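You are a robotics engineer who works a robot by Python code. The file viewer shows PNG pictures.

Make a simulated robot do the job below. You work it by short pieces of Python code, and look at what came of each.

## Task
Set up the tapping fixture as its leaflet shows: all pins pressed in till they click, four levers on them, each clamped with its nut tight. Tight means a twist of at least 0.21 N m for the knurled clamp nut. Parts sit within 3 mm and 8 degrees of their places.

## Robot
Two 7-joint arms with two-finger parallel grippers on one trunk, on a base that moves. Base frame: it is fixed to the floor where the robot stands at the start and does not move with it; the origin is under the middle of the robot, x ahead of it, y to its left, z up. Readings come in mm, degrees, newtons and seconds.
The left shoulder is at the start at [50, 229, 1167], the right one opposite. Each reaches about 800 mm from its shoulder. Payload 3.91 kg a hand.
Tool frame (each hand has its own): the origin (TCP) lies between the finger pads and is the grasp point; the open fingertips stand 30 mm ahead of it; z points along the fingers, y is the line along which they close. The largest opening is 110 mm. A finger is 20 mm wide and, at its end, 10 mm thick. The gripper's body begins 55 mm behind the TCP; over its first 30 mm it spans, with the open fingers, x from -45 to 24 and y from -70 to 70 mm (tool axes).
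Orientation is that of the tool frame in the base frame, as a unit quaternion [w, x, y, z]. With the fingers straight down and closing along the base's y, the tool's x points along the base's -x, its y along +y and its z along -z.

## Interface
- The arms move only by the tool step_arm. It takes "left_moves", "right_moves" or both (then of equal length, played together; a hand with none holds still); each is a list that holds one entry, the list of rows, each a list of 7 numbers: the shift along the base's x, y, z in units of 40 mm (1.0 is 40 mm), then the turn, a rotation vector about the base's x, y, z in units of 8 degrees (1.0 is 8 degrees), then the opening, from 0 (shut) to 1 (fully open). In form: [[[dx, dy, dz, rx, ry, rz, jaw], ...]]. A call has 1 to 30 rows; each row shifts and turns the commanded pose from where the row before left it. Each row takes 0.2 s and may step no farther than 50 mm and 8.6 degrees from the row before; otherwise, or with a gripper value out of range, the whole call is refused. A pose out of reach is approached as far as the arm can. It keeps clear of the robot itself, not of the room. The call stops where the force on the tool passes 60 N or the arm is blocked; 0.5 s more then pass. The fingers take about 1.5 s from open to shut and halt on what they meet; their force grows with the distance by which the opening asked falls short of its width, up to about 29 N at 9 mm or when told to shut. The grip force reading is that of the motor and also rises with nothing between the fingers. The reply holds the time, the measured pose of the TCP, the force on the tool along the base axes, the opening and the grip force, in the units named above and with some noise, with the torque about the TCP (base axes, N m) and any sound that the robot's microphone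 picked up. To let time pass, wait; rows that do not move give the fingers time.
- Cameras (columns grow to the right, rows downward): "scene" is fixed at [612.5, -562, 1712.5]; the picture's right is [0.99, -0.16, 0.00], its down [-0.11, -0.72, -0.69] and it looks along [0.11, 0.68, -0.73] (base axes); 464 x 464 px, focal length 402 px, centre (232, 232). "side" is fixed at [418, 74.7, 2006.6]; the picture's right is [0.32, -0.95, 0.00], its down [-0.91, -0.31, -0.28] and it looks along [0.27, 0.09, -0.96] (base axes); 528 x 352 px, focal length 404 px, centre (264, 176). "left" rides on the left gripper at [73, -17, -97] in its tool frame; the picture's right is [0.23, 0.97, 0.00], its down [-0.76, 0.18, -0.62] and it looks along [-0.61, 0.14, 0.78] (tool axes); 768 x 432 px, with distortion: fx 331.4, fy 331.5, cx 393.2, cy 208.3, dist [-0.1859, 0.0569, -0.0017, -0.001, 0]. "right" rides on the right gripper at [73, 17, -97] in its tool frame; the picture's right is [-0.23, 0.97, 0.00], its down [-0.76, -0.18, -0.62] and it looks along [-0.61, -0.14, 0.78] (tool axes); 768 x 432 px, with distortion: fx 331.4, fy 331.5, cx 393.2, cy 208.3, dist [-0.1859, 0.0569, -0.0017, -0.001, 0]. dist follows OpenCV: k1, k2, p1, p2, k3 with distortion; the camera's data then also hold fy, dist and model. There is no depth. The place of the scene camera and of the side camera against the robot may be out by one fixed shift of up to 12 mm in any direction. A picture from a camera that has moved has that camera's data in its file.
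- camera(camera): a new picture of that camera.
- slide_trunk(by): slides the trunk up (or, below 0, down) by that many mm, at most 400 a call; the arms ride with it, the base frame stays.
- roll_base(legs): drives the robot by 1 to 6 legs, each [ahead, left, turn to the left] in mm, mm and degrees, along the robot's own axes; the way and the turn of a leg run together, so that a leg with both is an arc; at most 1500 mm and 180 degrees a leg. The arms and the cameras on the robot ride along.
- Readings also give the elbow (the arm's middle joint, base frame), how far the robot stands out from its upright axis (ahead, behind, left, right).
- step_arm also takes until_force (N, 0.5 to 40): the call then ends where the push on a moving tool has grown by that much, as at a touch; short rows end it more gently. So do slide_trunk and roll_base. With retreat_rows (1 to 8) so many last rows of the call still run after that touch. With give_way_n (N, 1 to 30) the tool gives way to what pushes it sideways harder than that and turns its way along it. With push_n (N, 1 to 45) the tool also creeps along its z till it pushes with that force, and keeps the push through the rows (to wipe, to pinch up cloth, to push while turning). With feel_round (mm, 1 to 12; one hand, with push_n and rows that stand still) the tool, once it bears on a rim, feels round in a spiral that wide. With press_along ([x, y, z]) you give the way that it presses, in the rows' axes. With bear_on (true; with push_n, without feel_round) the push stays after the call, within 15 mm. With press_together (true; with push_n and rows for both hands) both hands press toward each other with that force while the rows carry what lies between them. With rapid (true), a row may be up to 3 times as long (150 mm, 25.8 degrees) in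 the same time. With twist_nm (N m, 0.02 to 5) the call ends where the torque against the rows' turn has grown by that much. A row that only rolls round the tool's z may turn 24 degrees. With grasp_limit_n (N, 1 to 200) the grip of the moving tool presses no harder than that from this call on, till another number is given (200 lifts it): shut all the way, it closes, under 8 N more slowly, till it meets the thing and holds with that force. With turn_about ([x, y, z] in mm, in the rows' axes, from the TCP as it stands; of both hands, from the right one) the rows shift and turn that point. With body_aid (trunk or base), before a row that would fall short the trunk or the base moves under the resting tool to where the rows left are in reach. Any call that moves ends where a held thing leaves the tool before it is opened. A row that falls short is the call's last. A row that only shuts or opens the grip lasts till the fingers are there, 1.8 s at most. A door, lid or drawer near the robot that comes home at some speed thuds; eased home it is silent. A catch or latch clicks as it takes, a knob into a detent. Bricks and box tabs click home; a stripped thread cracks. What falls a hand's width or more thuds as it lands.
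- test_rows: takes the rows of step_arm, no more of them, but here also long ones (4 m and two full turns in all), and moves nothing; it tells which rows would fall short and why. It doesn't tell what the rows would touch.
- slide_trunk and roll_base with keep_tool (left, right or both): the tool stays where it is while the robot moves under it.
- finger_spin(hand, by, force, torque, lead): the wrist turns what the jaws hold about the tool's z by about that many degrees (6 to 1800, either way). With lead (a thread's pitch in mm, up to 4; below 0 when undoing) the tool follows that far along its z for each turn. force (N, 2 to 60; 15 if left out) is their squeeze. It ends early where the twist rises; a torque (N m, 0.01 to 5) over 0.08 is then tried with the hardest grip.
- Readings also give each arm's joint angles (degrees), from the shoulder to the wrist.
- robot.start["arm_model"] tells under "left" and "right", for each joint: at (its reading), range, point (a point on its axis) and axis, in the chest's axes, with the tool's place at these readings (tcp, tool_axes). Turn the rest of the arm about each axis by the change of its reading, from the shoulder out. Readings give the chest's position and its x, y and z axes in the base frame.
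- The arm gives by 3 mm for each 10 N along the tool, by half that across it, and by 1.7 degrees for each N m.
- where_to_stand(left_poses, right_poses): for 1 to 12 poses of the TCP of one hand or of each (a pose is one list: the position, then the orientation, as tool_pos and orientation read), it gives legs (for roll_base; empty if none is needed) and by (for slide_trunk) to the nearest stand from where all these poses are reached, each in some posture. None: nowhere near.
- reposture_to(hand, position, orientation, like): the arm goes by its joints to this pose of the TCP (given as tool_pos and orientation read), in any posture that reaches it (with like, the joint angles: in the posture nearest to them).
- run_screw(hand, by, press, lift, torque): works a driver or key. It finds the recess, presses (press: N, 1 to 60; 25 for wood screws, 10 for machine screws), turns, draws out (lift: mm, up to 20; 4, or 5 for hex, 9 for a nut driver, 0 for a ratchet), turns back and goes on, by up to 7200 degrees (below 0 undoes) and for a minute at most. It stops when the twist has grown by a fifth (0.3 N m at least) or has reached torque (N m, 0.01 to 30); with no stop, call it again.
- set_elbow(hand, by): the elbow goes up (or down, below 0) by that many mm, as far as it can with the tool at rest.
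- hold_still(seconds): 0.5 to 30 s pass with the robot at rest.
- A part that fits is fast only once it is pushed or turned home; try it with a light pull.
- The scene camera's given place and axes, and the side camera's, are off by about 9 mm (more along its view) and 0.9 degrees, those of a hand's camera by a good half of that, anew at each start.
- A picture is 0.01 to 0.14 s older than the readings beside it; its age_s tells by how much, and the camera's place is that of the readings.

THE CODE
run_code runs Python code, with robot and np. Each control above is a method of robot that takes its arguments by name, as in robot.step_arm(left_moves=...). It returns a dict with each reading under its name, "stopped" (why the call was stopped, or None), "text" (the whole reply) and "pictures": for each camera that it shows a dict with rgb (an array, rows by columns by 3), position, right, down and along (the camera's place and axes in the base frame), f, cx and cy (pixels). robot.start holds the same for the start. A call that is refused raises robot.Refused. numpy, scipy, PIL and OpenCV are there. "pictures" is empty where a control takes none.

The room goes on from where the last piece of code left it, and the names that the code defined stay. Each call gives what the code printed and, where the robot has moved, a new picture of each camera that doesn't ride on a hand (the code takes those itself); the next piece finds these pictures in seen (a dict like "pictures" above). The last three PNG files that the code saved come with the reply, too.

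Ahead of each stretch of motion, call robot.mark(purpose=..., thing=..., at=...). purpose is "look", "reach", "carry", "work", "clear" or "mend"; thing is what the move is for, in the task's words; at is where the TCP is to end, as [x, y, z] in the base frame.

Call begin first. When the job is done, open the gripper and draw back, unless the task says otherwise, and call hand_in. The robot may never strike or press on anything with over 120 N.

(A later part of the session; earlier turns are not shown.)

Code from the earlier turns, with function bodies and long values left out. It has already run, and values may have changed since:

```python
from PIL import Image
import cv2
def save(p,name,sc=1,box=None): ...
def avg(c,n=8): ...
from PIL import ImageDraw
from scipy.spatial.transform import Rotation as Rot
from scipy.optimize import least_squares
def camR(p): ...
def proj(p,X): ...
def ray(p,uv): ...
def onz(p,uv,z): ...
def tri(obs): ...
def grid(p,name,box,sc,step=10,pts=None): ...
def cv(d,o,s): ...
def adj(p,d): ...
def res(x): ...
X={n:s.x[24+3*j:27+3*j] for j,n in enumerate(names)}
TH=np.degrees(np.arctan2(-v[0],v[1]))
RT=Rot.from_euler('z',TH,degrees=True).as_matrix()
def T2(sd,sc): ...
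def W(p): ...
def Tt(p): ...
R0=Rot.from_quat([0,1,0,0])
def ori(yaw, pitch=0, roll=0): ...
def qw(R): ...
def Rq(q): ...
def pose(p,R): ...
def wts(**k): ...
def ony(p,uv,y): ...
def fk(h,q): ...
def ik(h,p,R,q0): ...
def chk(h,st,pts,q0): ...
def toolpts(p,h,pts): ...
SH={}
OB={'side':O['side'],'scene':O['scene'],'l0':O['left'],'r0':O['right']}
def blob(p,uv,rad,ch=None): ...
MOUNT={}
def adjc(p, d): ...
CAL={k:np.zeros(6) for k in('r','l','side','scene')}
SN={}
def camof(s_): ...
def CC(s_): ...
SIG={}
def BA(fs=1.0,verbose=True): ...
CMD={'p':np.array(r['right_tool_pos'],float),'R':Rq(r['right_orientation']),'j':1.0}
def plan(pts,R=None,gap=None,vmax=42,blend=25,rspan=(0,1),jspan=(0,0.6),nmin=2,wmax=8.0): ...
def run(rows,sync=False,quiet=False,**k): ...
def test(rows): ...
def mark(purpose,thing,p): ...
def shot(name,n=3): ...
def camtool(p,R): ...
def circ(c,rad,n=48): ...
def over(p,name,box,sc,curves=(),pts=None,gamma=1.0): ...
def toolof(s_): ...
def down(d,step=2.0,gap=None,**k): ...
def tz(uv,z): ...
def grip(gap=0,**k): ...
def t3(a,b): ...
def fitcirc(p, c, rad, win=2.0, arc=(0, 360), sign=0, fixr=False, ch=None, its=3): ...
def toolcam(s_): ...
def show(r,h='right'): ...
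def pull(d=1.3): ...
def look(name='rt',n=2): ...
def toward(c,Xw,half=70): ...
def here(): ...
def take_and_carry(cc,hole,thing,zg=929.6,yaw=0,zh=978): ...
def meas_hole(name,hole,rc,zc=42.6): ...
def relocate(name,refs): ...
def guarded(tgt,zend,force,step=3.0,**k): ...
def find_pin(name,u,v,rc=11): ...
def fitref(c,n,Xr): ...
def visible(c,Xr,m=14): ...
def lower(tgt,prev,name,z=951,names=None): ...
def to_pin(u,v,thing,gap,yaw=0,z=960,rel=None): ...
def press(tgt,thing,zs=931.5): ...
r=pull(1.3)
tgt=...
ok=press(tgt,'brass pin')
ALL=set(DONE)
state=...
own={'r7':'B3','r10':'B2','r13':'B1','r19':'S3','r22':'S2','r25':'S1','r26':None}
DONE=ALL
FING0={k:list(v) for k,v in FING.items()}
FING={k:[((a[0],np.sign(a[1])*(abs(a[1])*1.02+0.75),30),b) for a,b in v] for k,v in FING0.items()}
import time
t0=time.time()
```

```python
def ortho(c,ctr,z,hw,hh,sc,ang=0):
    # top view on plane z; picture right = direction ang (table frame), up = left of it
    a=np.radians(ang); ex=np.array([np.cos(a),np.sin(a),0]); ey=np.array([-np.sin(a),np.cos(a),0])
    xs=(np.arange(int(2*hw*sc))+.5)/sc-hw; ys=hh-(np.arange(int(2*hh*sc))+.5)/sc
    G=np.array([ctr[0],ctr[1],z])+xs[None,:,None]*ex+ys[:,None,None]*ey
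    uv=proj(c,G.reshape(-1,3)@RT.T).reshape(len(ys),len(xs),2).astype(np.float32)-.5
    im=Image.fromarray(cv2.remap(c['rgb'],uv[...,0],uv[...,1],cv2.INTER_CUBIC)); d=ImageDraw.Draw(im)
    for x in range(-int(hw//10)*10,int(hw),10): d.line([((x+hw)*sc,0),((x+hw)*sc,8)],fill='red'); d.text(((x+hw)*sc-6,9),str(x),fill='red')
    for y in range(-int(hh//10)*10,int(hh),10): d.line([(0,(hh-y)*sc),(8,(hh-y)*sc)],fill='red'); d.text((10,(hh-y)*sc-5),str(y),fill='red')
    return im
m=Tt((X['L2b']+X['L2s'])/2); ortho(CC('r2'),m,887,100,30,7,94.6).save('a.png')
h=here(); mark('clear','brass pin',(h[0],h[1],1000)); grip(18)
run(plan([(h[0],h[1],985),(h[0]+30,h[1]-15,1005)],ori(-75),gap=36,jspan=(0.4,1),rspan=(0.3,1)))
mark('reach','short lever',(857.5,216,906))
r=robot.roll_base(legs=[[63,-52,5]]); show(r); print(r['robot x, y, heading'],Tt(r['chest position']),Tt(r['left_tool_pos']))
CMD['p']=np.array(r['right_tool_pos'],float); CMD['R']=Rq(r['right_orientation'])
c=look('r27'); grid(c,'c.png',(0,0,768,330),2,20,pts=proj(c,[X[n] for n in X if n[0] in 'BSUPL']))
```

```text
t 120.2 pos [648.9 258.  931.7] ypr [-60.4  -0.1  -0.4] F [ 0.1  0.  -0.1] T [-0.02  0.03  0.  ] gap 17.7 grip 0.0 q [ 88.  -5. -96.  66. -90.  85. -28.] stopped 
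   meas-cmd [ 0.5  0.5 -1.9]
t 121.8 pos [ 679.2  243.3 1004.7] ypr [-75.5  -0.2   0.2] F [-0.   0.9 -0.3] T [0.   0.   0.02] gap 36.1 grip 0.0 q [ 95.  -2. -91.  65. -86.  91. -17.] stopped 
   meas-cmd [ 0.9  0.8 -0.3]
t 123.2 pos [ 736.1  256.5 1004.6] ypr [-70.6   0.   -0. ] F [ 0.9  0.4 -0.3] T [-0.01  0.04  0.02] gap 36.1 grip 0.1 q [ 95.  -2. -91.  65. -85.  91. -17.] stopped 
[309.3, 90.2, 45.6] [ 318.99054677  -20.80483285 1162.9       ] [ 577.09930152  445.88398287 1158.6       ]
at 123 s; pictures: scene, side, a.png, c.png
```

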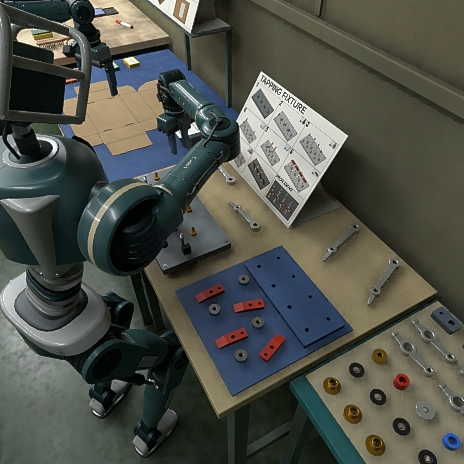

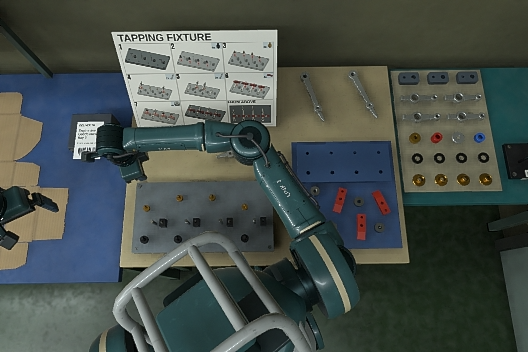

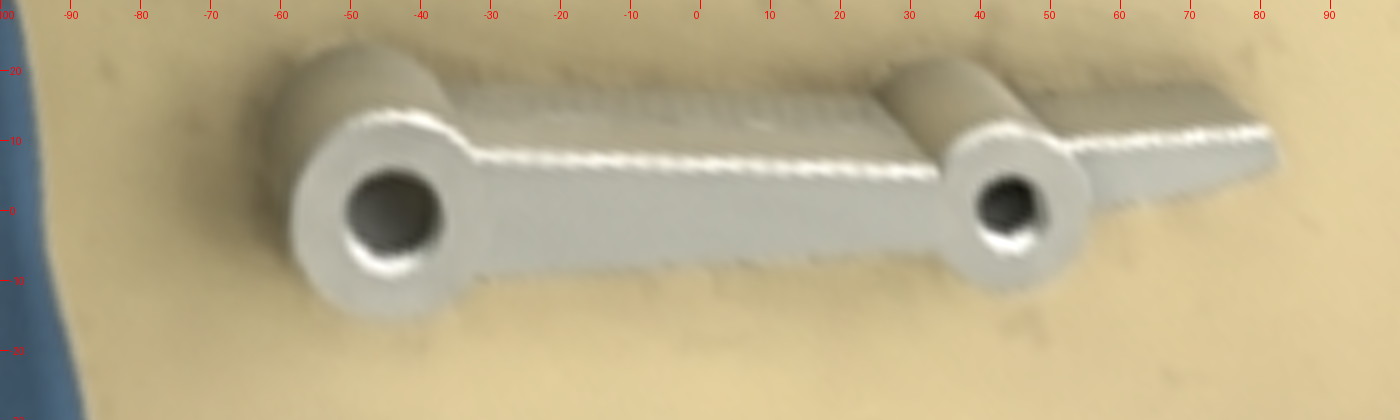

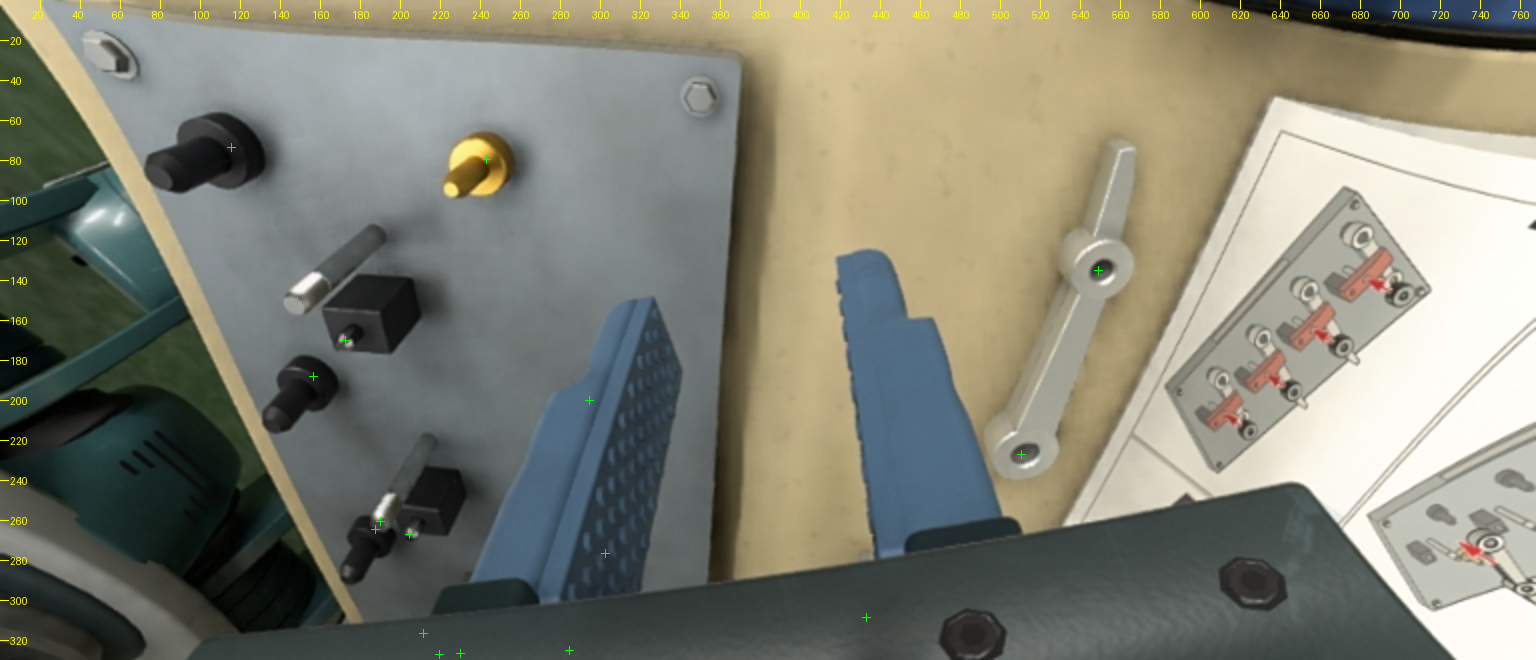

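```python
ims=[]
for L,ss in (('L3',['scene','side']),('L4',['scene','side','r1']),('L1',['r27'])):
    b,s_=Tt(X[L+'b']),Tt(X[L+'s']); ang=np.degrees(np.arctan2(*(s_-b)[1::-1])); print(L,ang)
    for k in ss: ims.append(ortho(CC(k),(b+s_)/2,886,115,22,5,ang))
Image.fromarray(np.vstack([np.array(i) for i in ims])).save('a.png')
# leaflet plane
TR=tri([(CC('side'),(105+1205/7,25+35/7)),(CC('scene'),(215+932/7,65+493/7))])[0]; TL=tri([(CC('side'),(105+45/7,25+50/7)),(CC('scene'),(215+323/7,65+42/7))])[0]
BR=tri([(CC('side'),(120+783/5,60+331/5)),(CC('scene'),(100+757/4,150+310/4)),(CC('r1'),(571/2,379/2))])[0]; print(Tt(TR),Tt(TL),Tt(BR))
def leaf(c,x0,x1,y0,y1,sc):
    xs=np.linspace(x0,x1,int((x1-x0)*420*sc)); ys=np.linspace(y0,y1,int((y1-y0)*297*sc))
    G=TL+xs[None,:,None]*(TR-TL)+ys[:,None,None]*(BR-TR)
    uv=proj(c,G.reshape(-1,3)).reshape(len(ys),len(xs),2).astype(np.float32)-.5
    return Image.fromarray(cv2.remap(c['rgb'],uv[...,0],uv[...,1],cv2.INTER_CUBIC))
leaf(CC('r1'),0.3,1,0.6,1,5).save('b.png')
leaf(CC('r27'),0,0.5,0.35,1,5).save('c.png')
```

```text
L3 -162.82544265479666
L4 -157.49654067876307
L1 90.05735975938354
[1054.25687887 -111.14769544 1136.8170274 ] [1052.85321256  307.22899819 1138.26644996] [ 903.24029323 -112.928213    877.77329734]
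at 123 s; pictures: a.png, b.png, c.png
```

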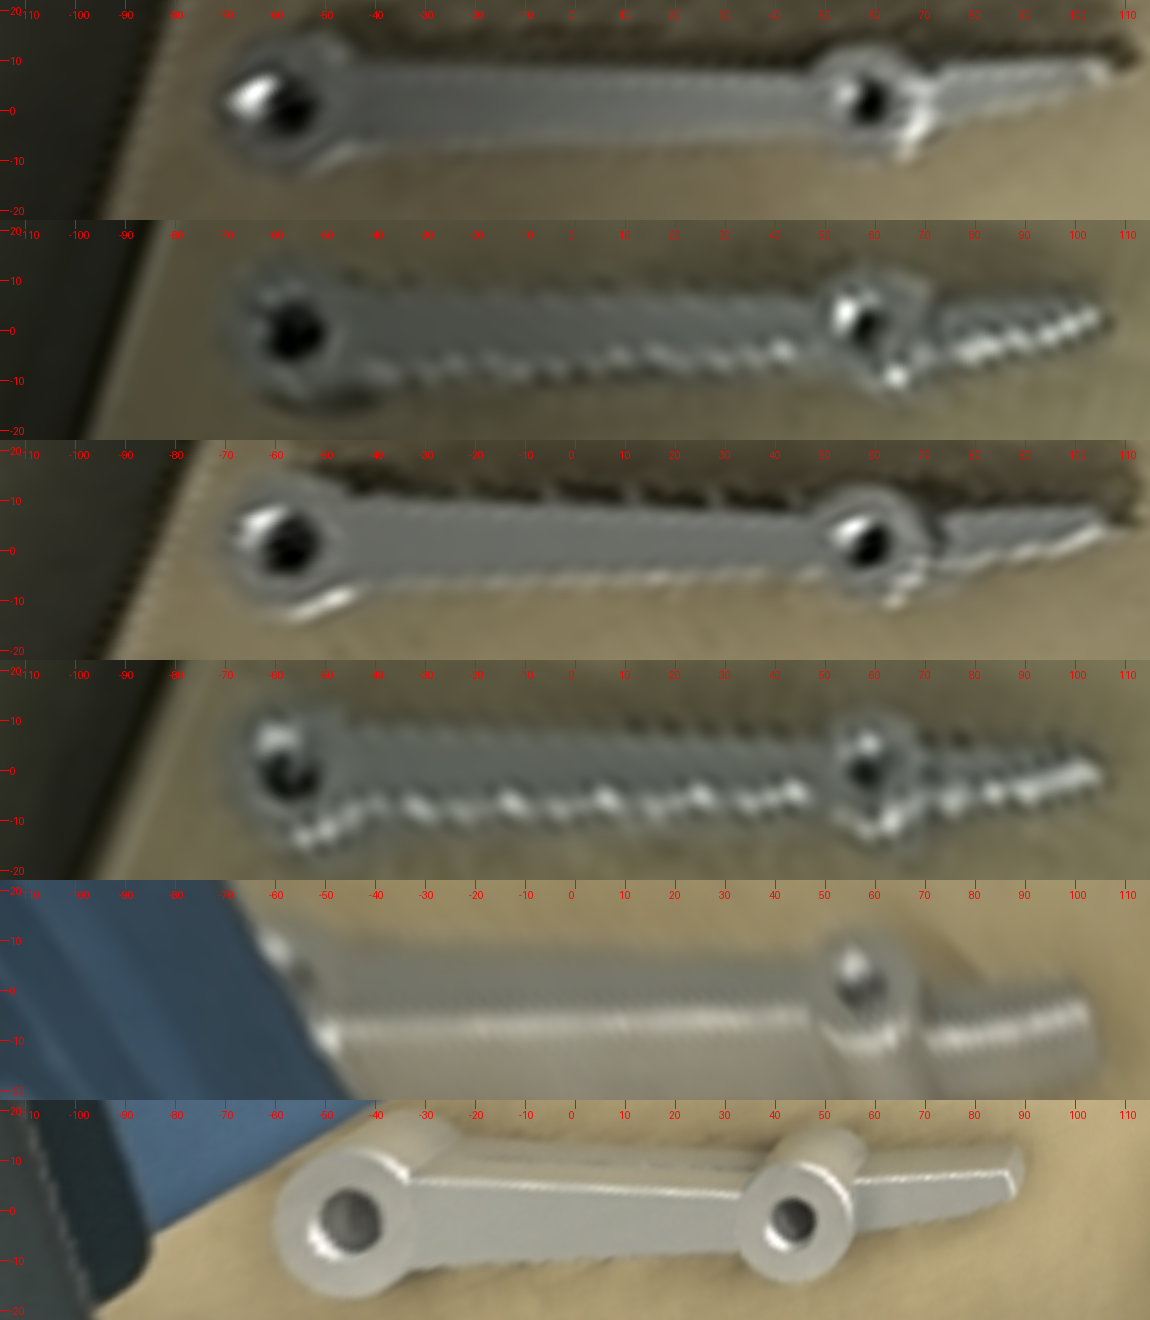

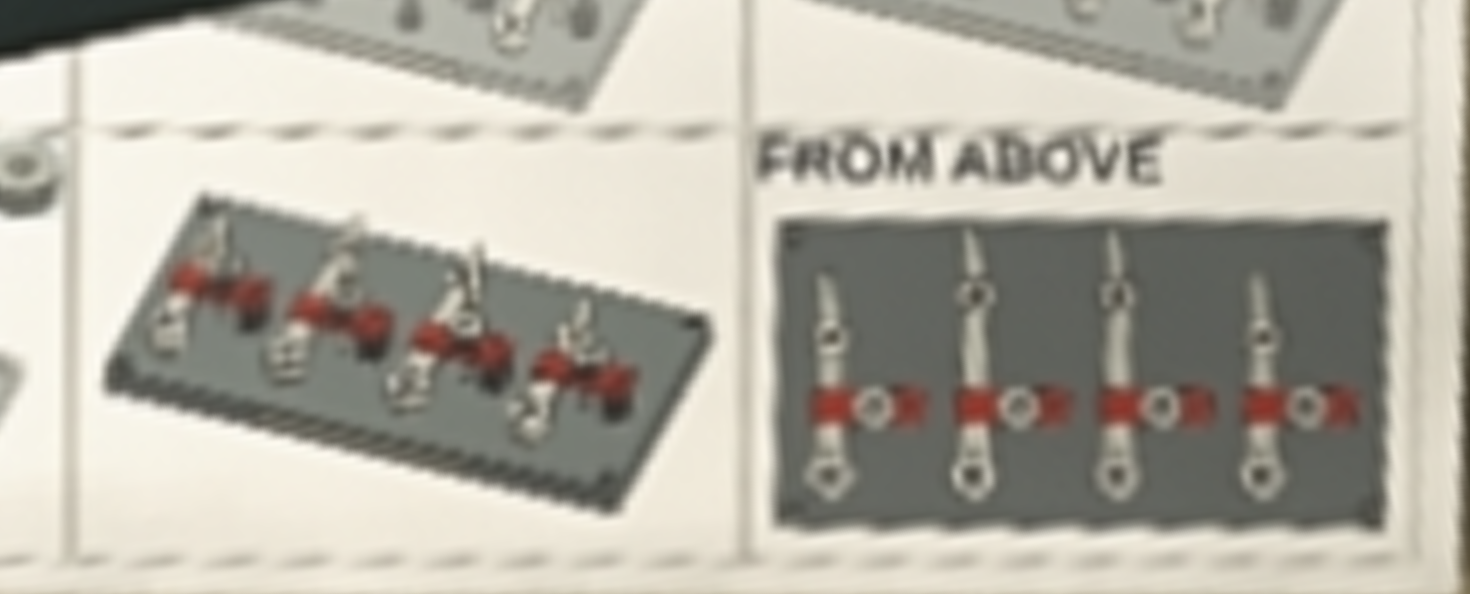

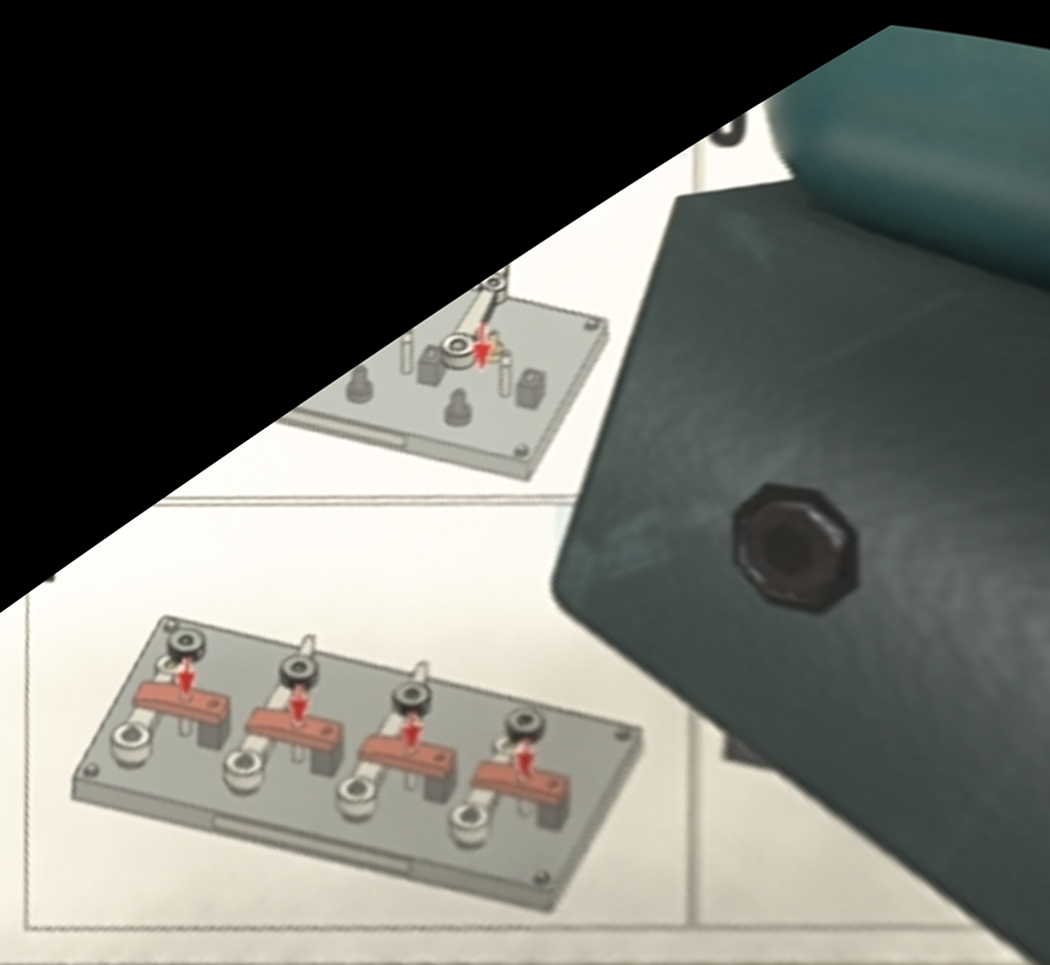

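```python
rows=plan([(857,215,975),(857,215,950)],ori(-90),gap=32,blend=[25]); test(rows); r=run(rows)
c=look('r28'); grid(c,'c.png',(0,0,768,330),2,20,pts=proj(c,[X[n] for n in X if n[0] in 'SL']))
m=Tt((X['L1b']+X['L1s'])/2)
Image.fromarray(np.vstack([np.array(ortho(CC(k),m,889,80,22,8,90)) for k in('r28','r27')])).save('a.png')
```

```text
6 rows: every row is in reach
t 124.9 pos [857.2 212.6 949.6] ypr [-90.   -0.2  -0. ] F [ 1.3 -0.  -0.9] T [0.01 0.01 0.04] gap 33.0 grip 0.0 q [ 89.   2. -94.  48. -88.  86. -19.] stopped 
   meas-cmd [ 0.2 -2.4 -0.4]
at 125 s; pictures: scene, side, c.png, a.png
```

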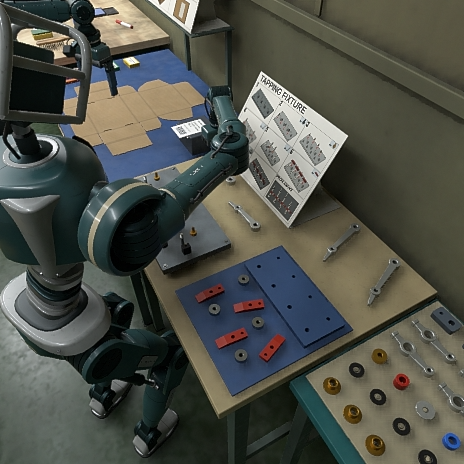

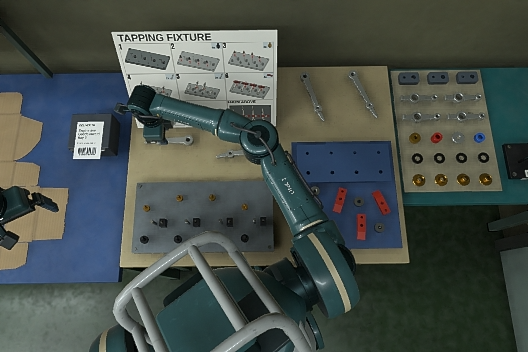

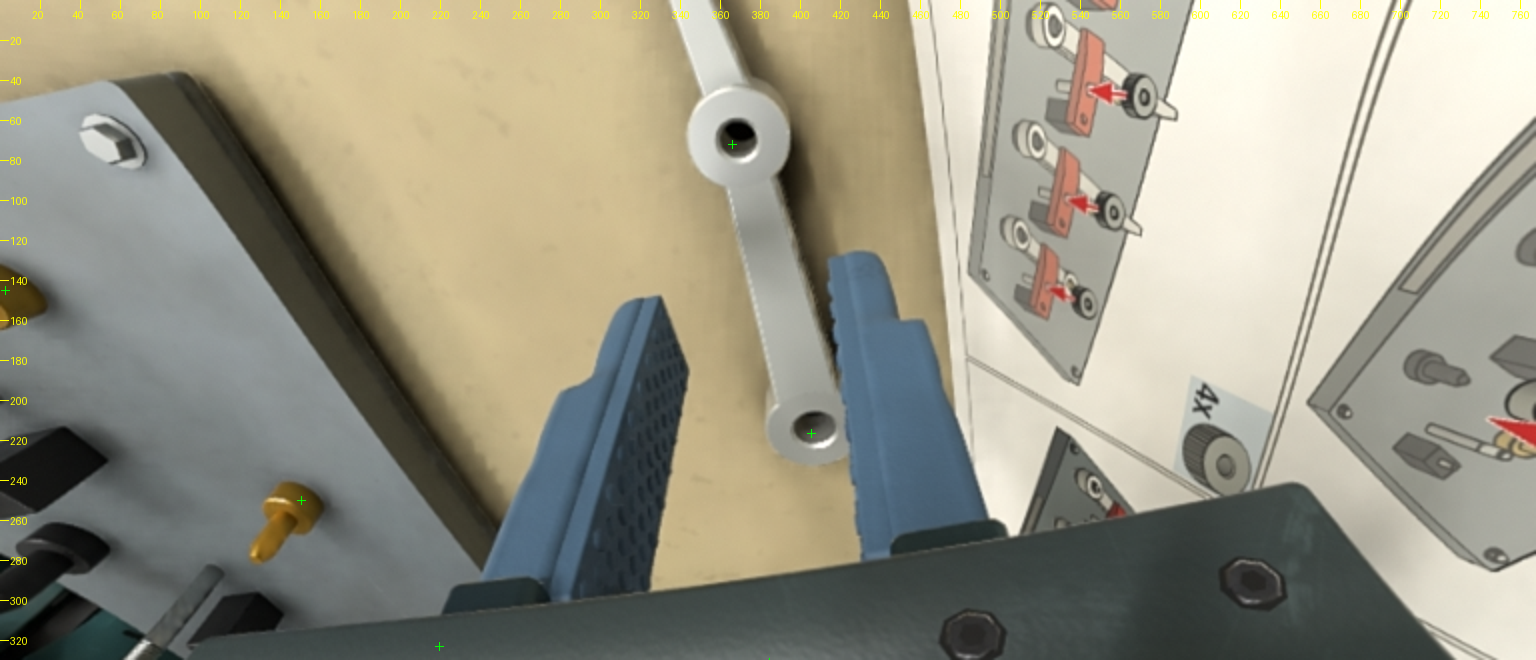

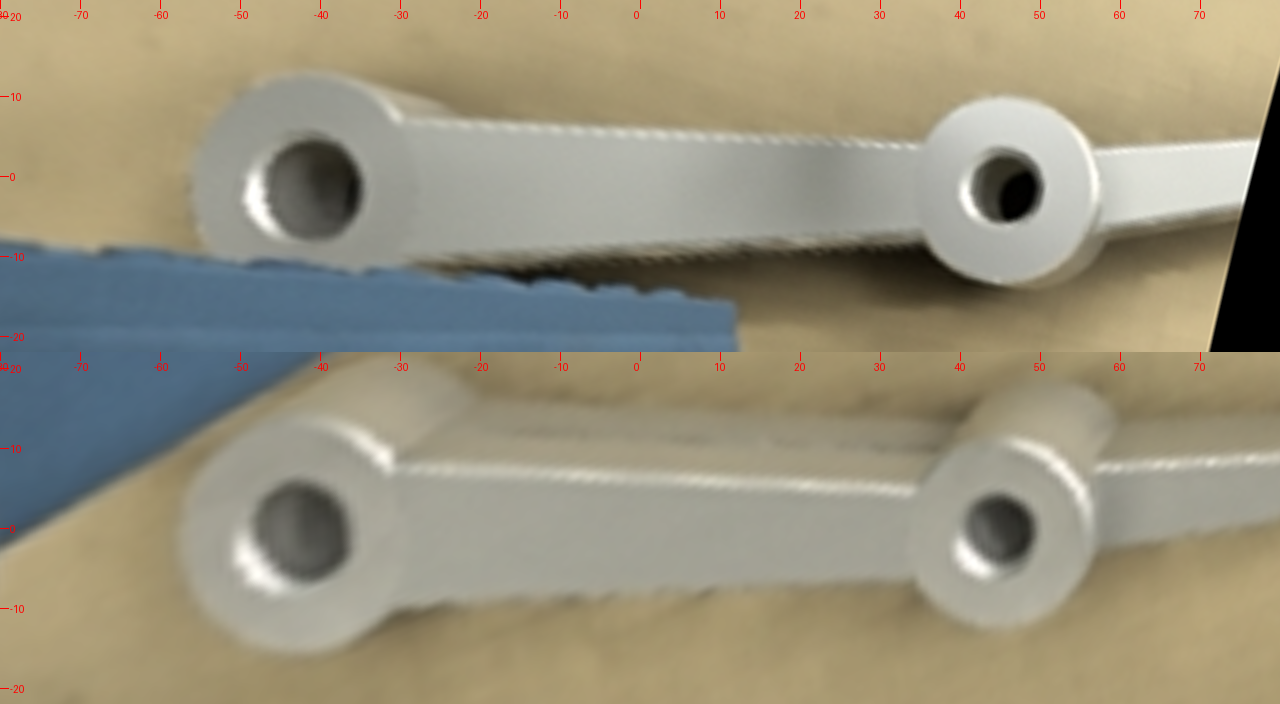

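```python
run(plan([(859.2,217.8,906.5)],ori(-90.1))); r=grip(0); assert 8<r['right_finger_gap']<18
shot('r29',2)
b1,s1=Tt(X['B1']),Tt(X['S1'])
mark('carry','short lever',(b1[0]+62.5,b1[1],934))
rows=plan([(859,218,960),(790,230,985),(b1[0]+62.5,b1[1],990),(b1[0]+62.5,b1[1],968)],ori(-180),blend=[26,30,20],rspan=(0.25,0.85)); assert 'every' in test(rows)
r=run(rows); c=look('r30')
grid(c,'c.png',(0,0,768,330),2,20,pts=proj(c,[X[n] for n in X if n[0] in 'BSUPF']))
def orthot(s_,z,x0=-80,x1=65,hh=25,sc=8,gamma=1):
    tc=toolcam(s_); xs=x0+(np.arange(int((x1-x0)*sc))+.5)/sc; ys=-hh+(np.arange(int(2*hh*sc))+.5)/sc
    G=np.stack(np.broadcast_arrays(xs[None,:],ys[:,None],z),-1)
    uv=proj(tc,G.reshape(-1,3)).reshape(len(ys),len(xs),2).astype(np.float32)-.5
    im=Image.fromarray(cv2.remap((255*(tc['rgb']/255.)**gamma).astype(np.uint8),uv[...,0],uv[...,1],cv2.INTER_CUBIC)); d=ImageDraw.Draw(im)
    for x in range(int(np.ceil(x0/10))*10,x1,10): d.line([((x-x0)*sc,0),((x-x0)*sc,8)],fill='red'); d.text(((x-x0)*sc-6,9),str(x),fill='red'); d.ellipse([(x-x0)*sc-1,hh*sc-1,(x-x0)*sc+1,hh*sc+1],fill='red')
    for y in range(-20,hh,10): d.line([(0,(hh+y)*sc),(8,(hh+y)*sc)],fill='red'); d.text((10,(hh+y)*sc-5),str(y),fill='red')
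    return im
Image.fromarray(np.vstack([np.array(orthot(k,17.5)) for k in('r29','r30')])).save('a.png')
```

```text
t 125.9 pos [860.2 216.3 906.1] ypr [-90.   -0.2  -0. ] F [-0.8  0.3 -0.1] T [-0.03  0.01 -0.02] gap 33.0 grip 0.0 q [ 85.   0. -95.  43. -90.  82. -21.] stopped 
   meas-cmd [ 1.  -1.5 -0.4]
t 126.6 pos [860.3 216.2 906. ] ypr [-90.   -0.2  -0. ] F [-0.2 -0.2 -0. ] T [ 0.05 -0.02  0.01] gap 13.6 grip 29.0 q [ 85.   0. -95.  43. -90.  82. -21.] stopped 
   meas-cmd [ 1.1 -1.6 -0.5]
21 rows: every row is in reach
t 131.3 pos [623.6 259.  966.6] ypr [-180.     0.2   -0.1] F [-0.4 -0.8 -0.8] T [ 0.01 -0.01 -0.02] gap 13.5 grip 28.7 q [ 93.  -6. -95.  80. -86.  86. 112.] stopped 
   meas-cmd [ 0.7 -0.1 -1.4]
at 131 s; pictures: scene, side, c.png, a.png
```

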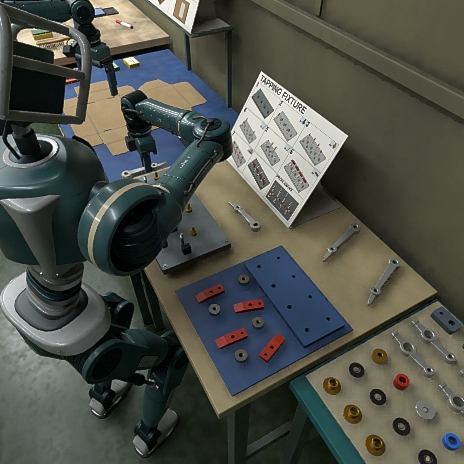

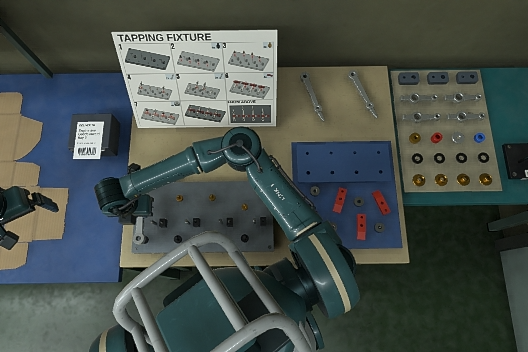

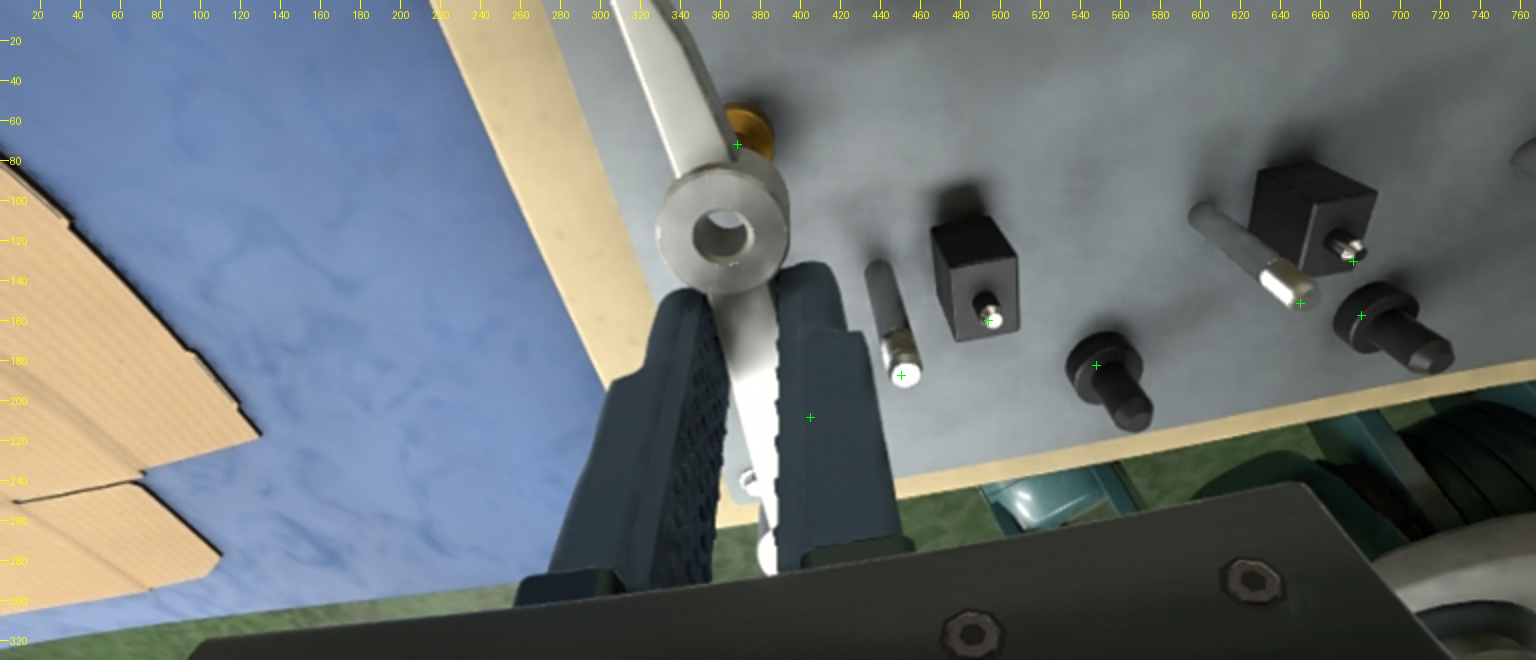

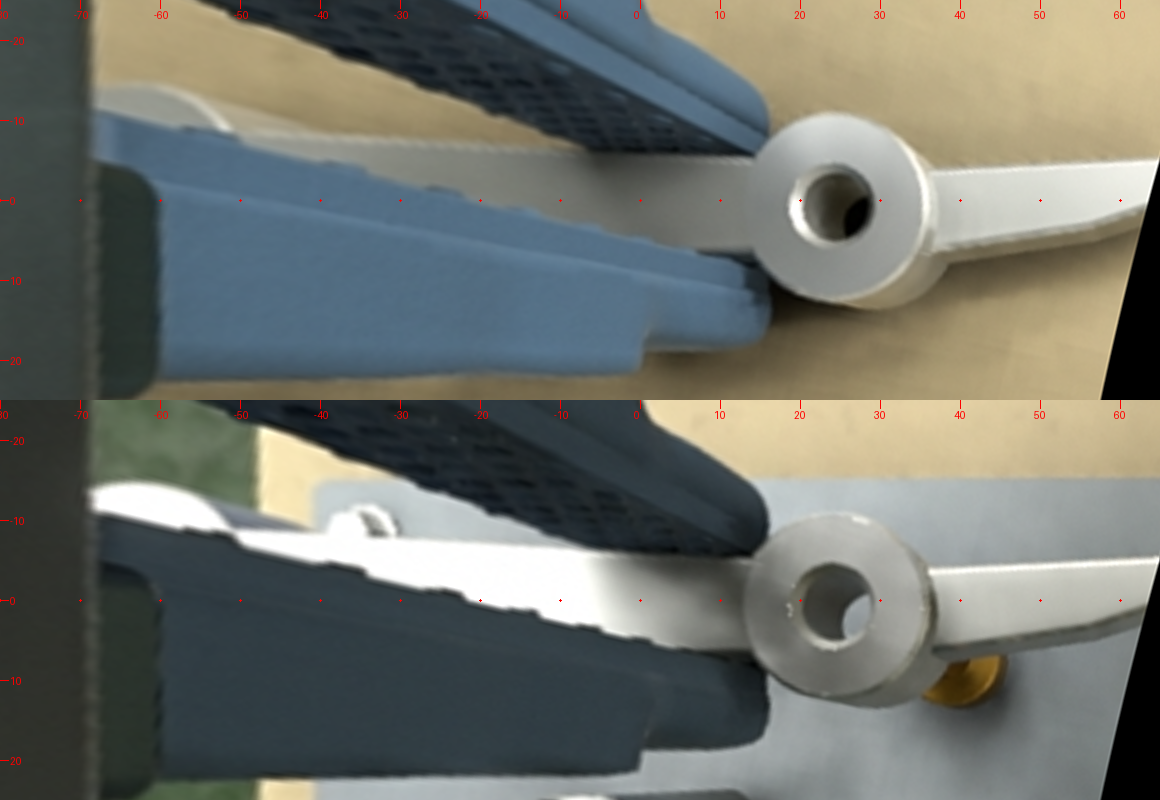

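```python
def addobs(s_,names,man=None,off=(0,0,0)):
    c=CC(s_); OB.setdefault(s_,{})
    for n in names:
        cc,rad,e=fitref(c,n,X[n]+W(off)); print(n,np.round(Tt(X[n]-cc),2),round(e,2))
        if e<0.15: OB[s_][n]=tuple(proj(c,cc)[0]); SIG[(s_,n)]=0.4
    if man: OB[s_].update(cv(man,(0,0),2))
addobs('r30',['B2','B3'],dict(U1=(905,375),P1=(994,320),U2=(1305,297),P2=(1357,253)))
addobs('r27',['B1','B2','S1'],dict(U1=(298,305),P1=(346,342),FL=(700,96)))
BA(1.0,False)
for n in sorted(X):
    if n[0] in 'BSUP': print(n,np.round(Tt(X[n]),1),end='; ')
def yawof(R): return (Rot.from_euler('z',-TH,degrees=True)*R*R0.inv()).as_euler('zyx',degrees=True)
def aim(s_,a_t,b_t,A,B,z):
    # tool-frame points a,b must come over the world points A,B
    tp,tR=toolof(s_); d=tR.apply(np.array(b_t,float)-a_t); D=B-A
    dy=(np.degrees(np.arctan2(D[1],D[0])-np.arctan2(d[1],d[0]))+180)%360-180; Rz=Rot.from_euler('z',dy,degrees=True)
    t=Tt((A+B)/2-(Rz*tR).apply((np.array(a_t)+b_t)/2)); t[2]=z
    CMD['p']=tp.copy(); print('\ntool',np.round(Tt(tp),2),np.round(yawof(tR),2),'target',np.round(t,2),'turn',round(dy,2)); return t,Rz*CMD['R']
print([(n,np.round(proj(CC('r30'),X[n])[0]-u_,1).tolist()) for n,u_ in OB['r30'].items()])
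tgt,Rt=aim('r30',(-63.8,-0.5,30),(24.3,0.45,30),X['B1'],X['S1'],960)
```

```text
B2 [-1.36  0.82  0.  ] 0.07
B3 [-1.32  0.83  0.  ] 0.14
B1 [-0.35  0.06  0.  ] 0.1
B2 [-0.11  0.76  0.  ] 0.13
S1 [-0.58  0.18  0.  ] 0.1
rms 0.5694235942898974
[[ 5.46  0.07  7.79  0.02  0.37 -0.  ]
 [ 5.86 -6.67 -6.32 -0.2  -0.19  0.27]
 [-1.38  1.01 -8.52 -0.31 -0.23 -0.34]
 [-5.34 16.87 -2.23  0.5  -0.24 -0.14]]
sd r [0.2  0.24 0.41 0.07 0.05 0.05]
fing [[-0.8, -0.8], [-0.1, 0.7], [0.7, -0.1], [1.4, -0.7], [-0.2, -0.5], [-0.3, 0.1], [-0.9, -0.6], [-0.1, 0.9]]
fing [[-0.1, 0.1], [-0.0, -1.6], [-0.3, -0.5], [-0.5, 0.9]]
B1 [560.6 259.1 892.6]; B2 [560.7 167.1 892.7]; B3 [560.8  74.9 892.6]; B4 [560.9 -17.4 892.7]; P1 [604.6 208.3 925.1]; P2 [604.8 116.  925.7]; P3 [604.9  23.7 925.6]; P4 [605.  -68.3 925.4]; S1 [648.7 259.2 892.7]; S2 [677.  167.2 892.7]; S3 [677.1  75.  892.7]; S4 [649.  -17.1 892.7]; U1 [604.7 231.5 940.5]; U2 [605.  139.2 939.8]; U3 [605.   46.7 940.3]; U4 [604.5 -44.8 941.1]; [('B2', [0.2, 0.4]), ('B3', [0.1, 0.1]), ('U1', [0.3, -0.4]), ('P1', [-0.5, -0.7]), ('U2', [-0.1, 0.3]), ('P2', [-0.2, 0.3])]

tool [623.24 260.52 966.58] [179.89   0.08  -0.17] target [624.47 259.5  960.  ] turn 0.8
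at 131 s; pictures: none, as the robot has not moved
```

```python
run(plan([tgt],Rt)); r=guarded(tgt,929,8,step=4)
c=look('r31'); grid(c,'c.png',(200,0,600,300),3,20)
```

```text
t 132.0 pos [623.3 256.9 960. ] ypr [-179.4    0.    -0.1] F [ 0.2  0.  -0.5] T [ 0.04 -0.    0.  ] gap 13.5 grip 29.2 q [ 92.  -6. -95.  81. -87.  85. 112.] stopped 
   meas-cmd [-1.2 -2.6  0. ]
t 133.4 pos [624.7 258.2 952.4] ypr [-179.6   -0.2   -0.2] F [ 2.3  1.3 -2.1] T [ 0.01 -0.16 -0.05] gap 13.5 grip 29.0 q [ 92.  -6. -96.  81. -87.  84. 112.] stopped stopped in row 4 (right hand): the force on the tool changed by as much as was asked; the 
   meas-cmd [ 0.3 -1.3 23.4]
at 133 s; pictures: scene, side, c.png
```

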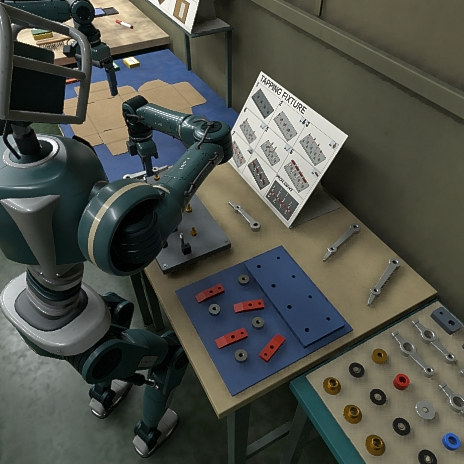

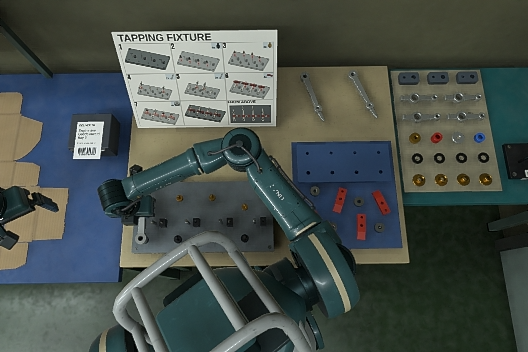

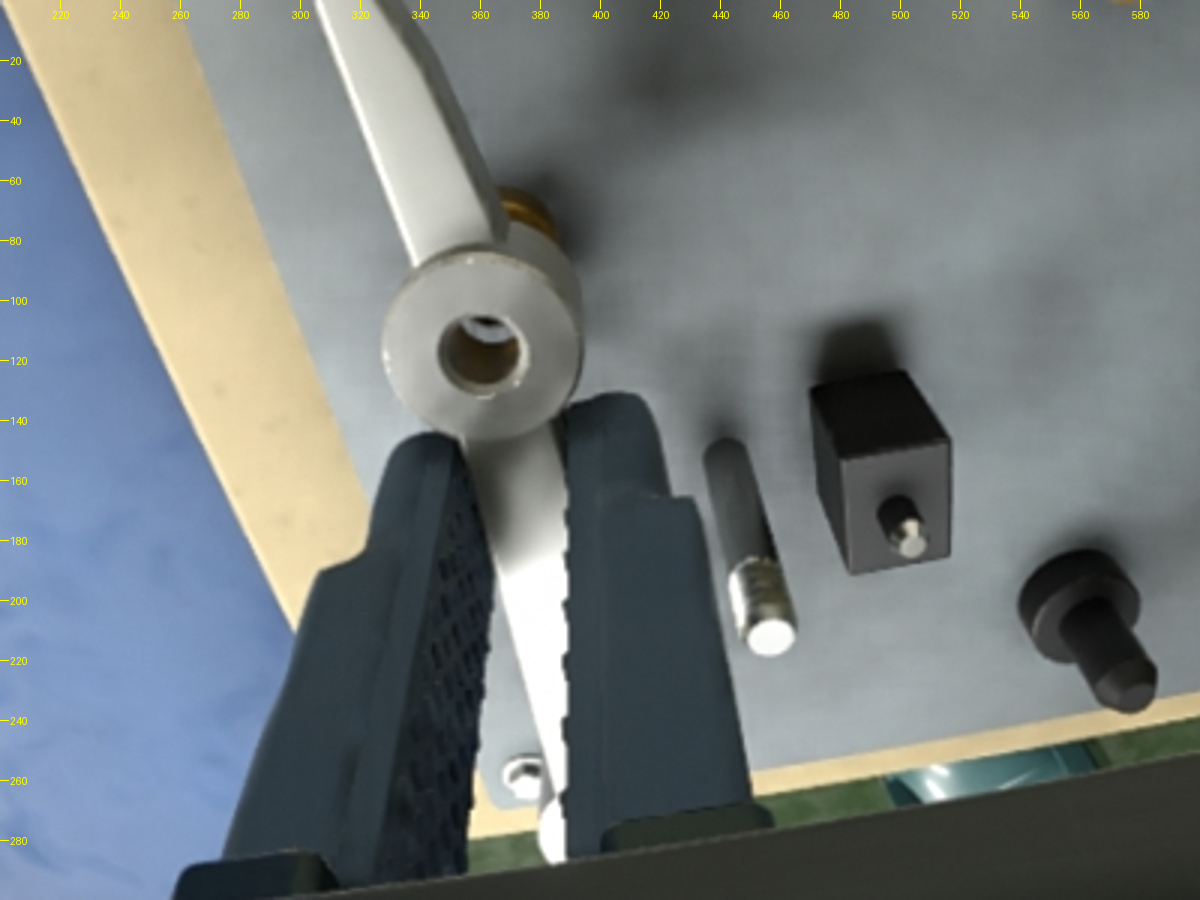

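```python
def pnp(s_,obs,sig=None):
    SN0=SN.get(s_,np.zeros(6)).copy(); base=adjc(SH[s_],CAL['r']); nm=list(obs); Xs=np.array([X[n] for n in nm]); uv=np.array([obs[n] for n in nm])
    f=lambda d: np.r_[((proj(adj(base,d),Xs)-uv)/0.5).ravel(),(d[:3]-SN0[:3])/1.0,d[3:]/0.08]
    s=least_squares(f,SN0,loss='soft_l1',f_scale=2); SN[s_]=s.x; tp,tR=toolof(s_)
    print('pnp',np.round(Tt(tp),2),np.round(yawof(tR),2),dict(zip(nm,np.round(s.fun[:-6].reshape(-1,2)*.5,1).tolist()))); return tp,tR
c=CC('r31'); ob=cv(dict(U1=(771,637),P1=(912,543)),(200,0),3)
for n in('B2','B3'): ob[n]=proj(c,fitref(c,n,X[n])[0])[0]
tp,tR=pnp('r31',ob)
for n in('B1','S1'): print(n,tR.inv().apply(X[n]+[0,0,26]-tp))
Image.fromarray(np.vstack([np.array(orthot(k,17.5)) for k in('r30','r31')])).save('a.png')
r=robot.hold_still(seconds=0.5); show(r)
```

```text
pnp [624.84 259.94 952.02] [-179.68   -0.11   -0.06] {'U1': [0.0, -0.3], 'P1': [-0.3, -0.3], 'B2': [0.3, 0.6], 'B3': [0.0, 0.4]}
B1 [-64.27319919   0.40164     33.27044768]
S1 [23.81231227  0.78961876 33.33911918]
t 133.9 pos [624.4 258.3 952.5] ypr [-179.6   -0.2   -0.2] F [ 3.   0.4 -0.8] T [-0.   -0.09 -0.04] gap 13.5 grip 29.7 q [ 92.  -6. -96.  81. -87.  84. 112.] stopped
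at 134 s; pictures: scene, side, a.png
```

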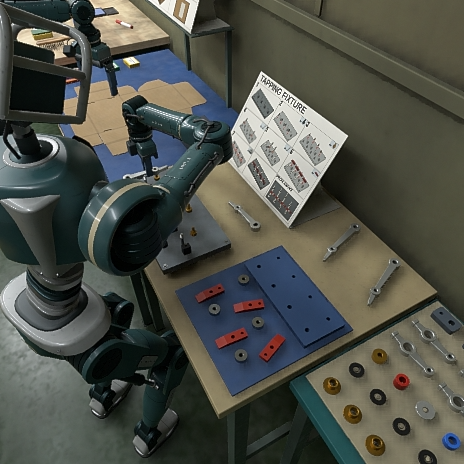

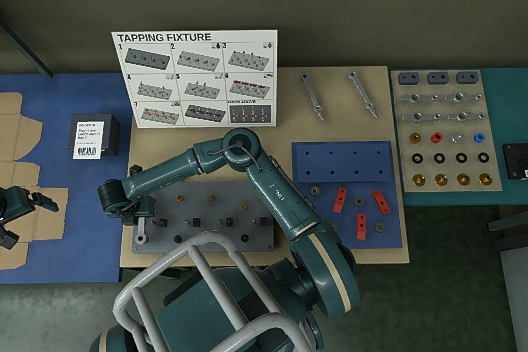

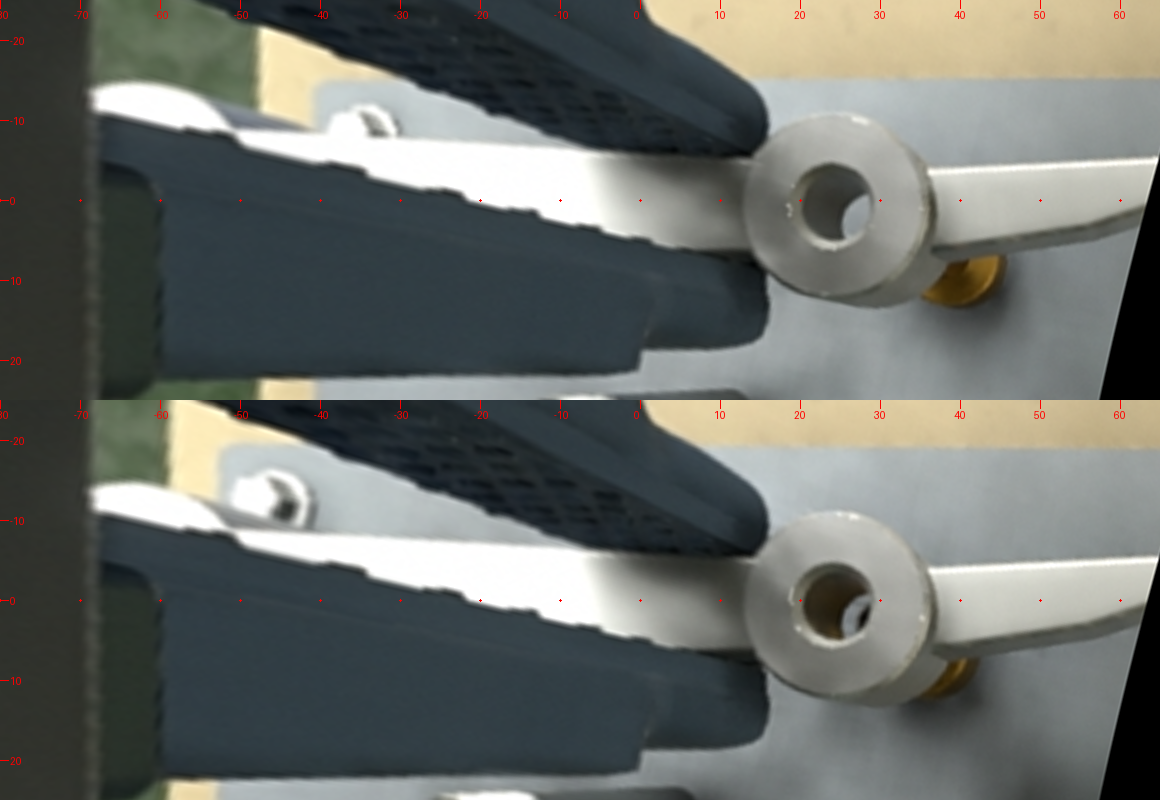

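```python
mark('work','short lever',(625,260,934))
CMD['p']=tp.copy(); tgt=Tt(tp)+[0.6,0.0,0]
r=guarded(tgt,929,8,step=3)
c=look('r32'); grid(c,'c.png',(200,0,600,300),3,20)
```

```text
t 136.1 pos [625.6 259.1 936.7] ypr [-179.5   -0.1   -0.2] F [ 2.4 -0.9  0.5] T [ 0.01 -0.04  0.02] gap 13.6 grip 28.3 q [ 90.  -6. -97.  80. -88.  83. 111.] stopped stopped in row 8 (right hand): the force on the tool changed by as much as was asked; the 
   meas-cmd [ 0.1 -0.8  7.7]
at 136 s; pictures: scene, side, c.png
```

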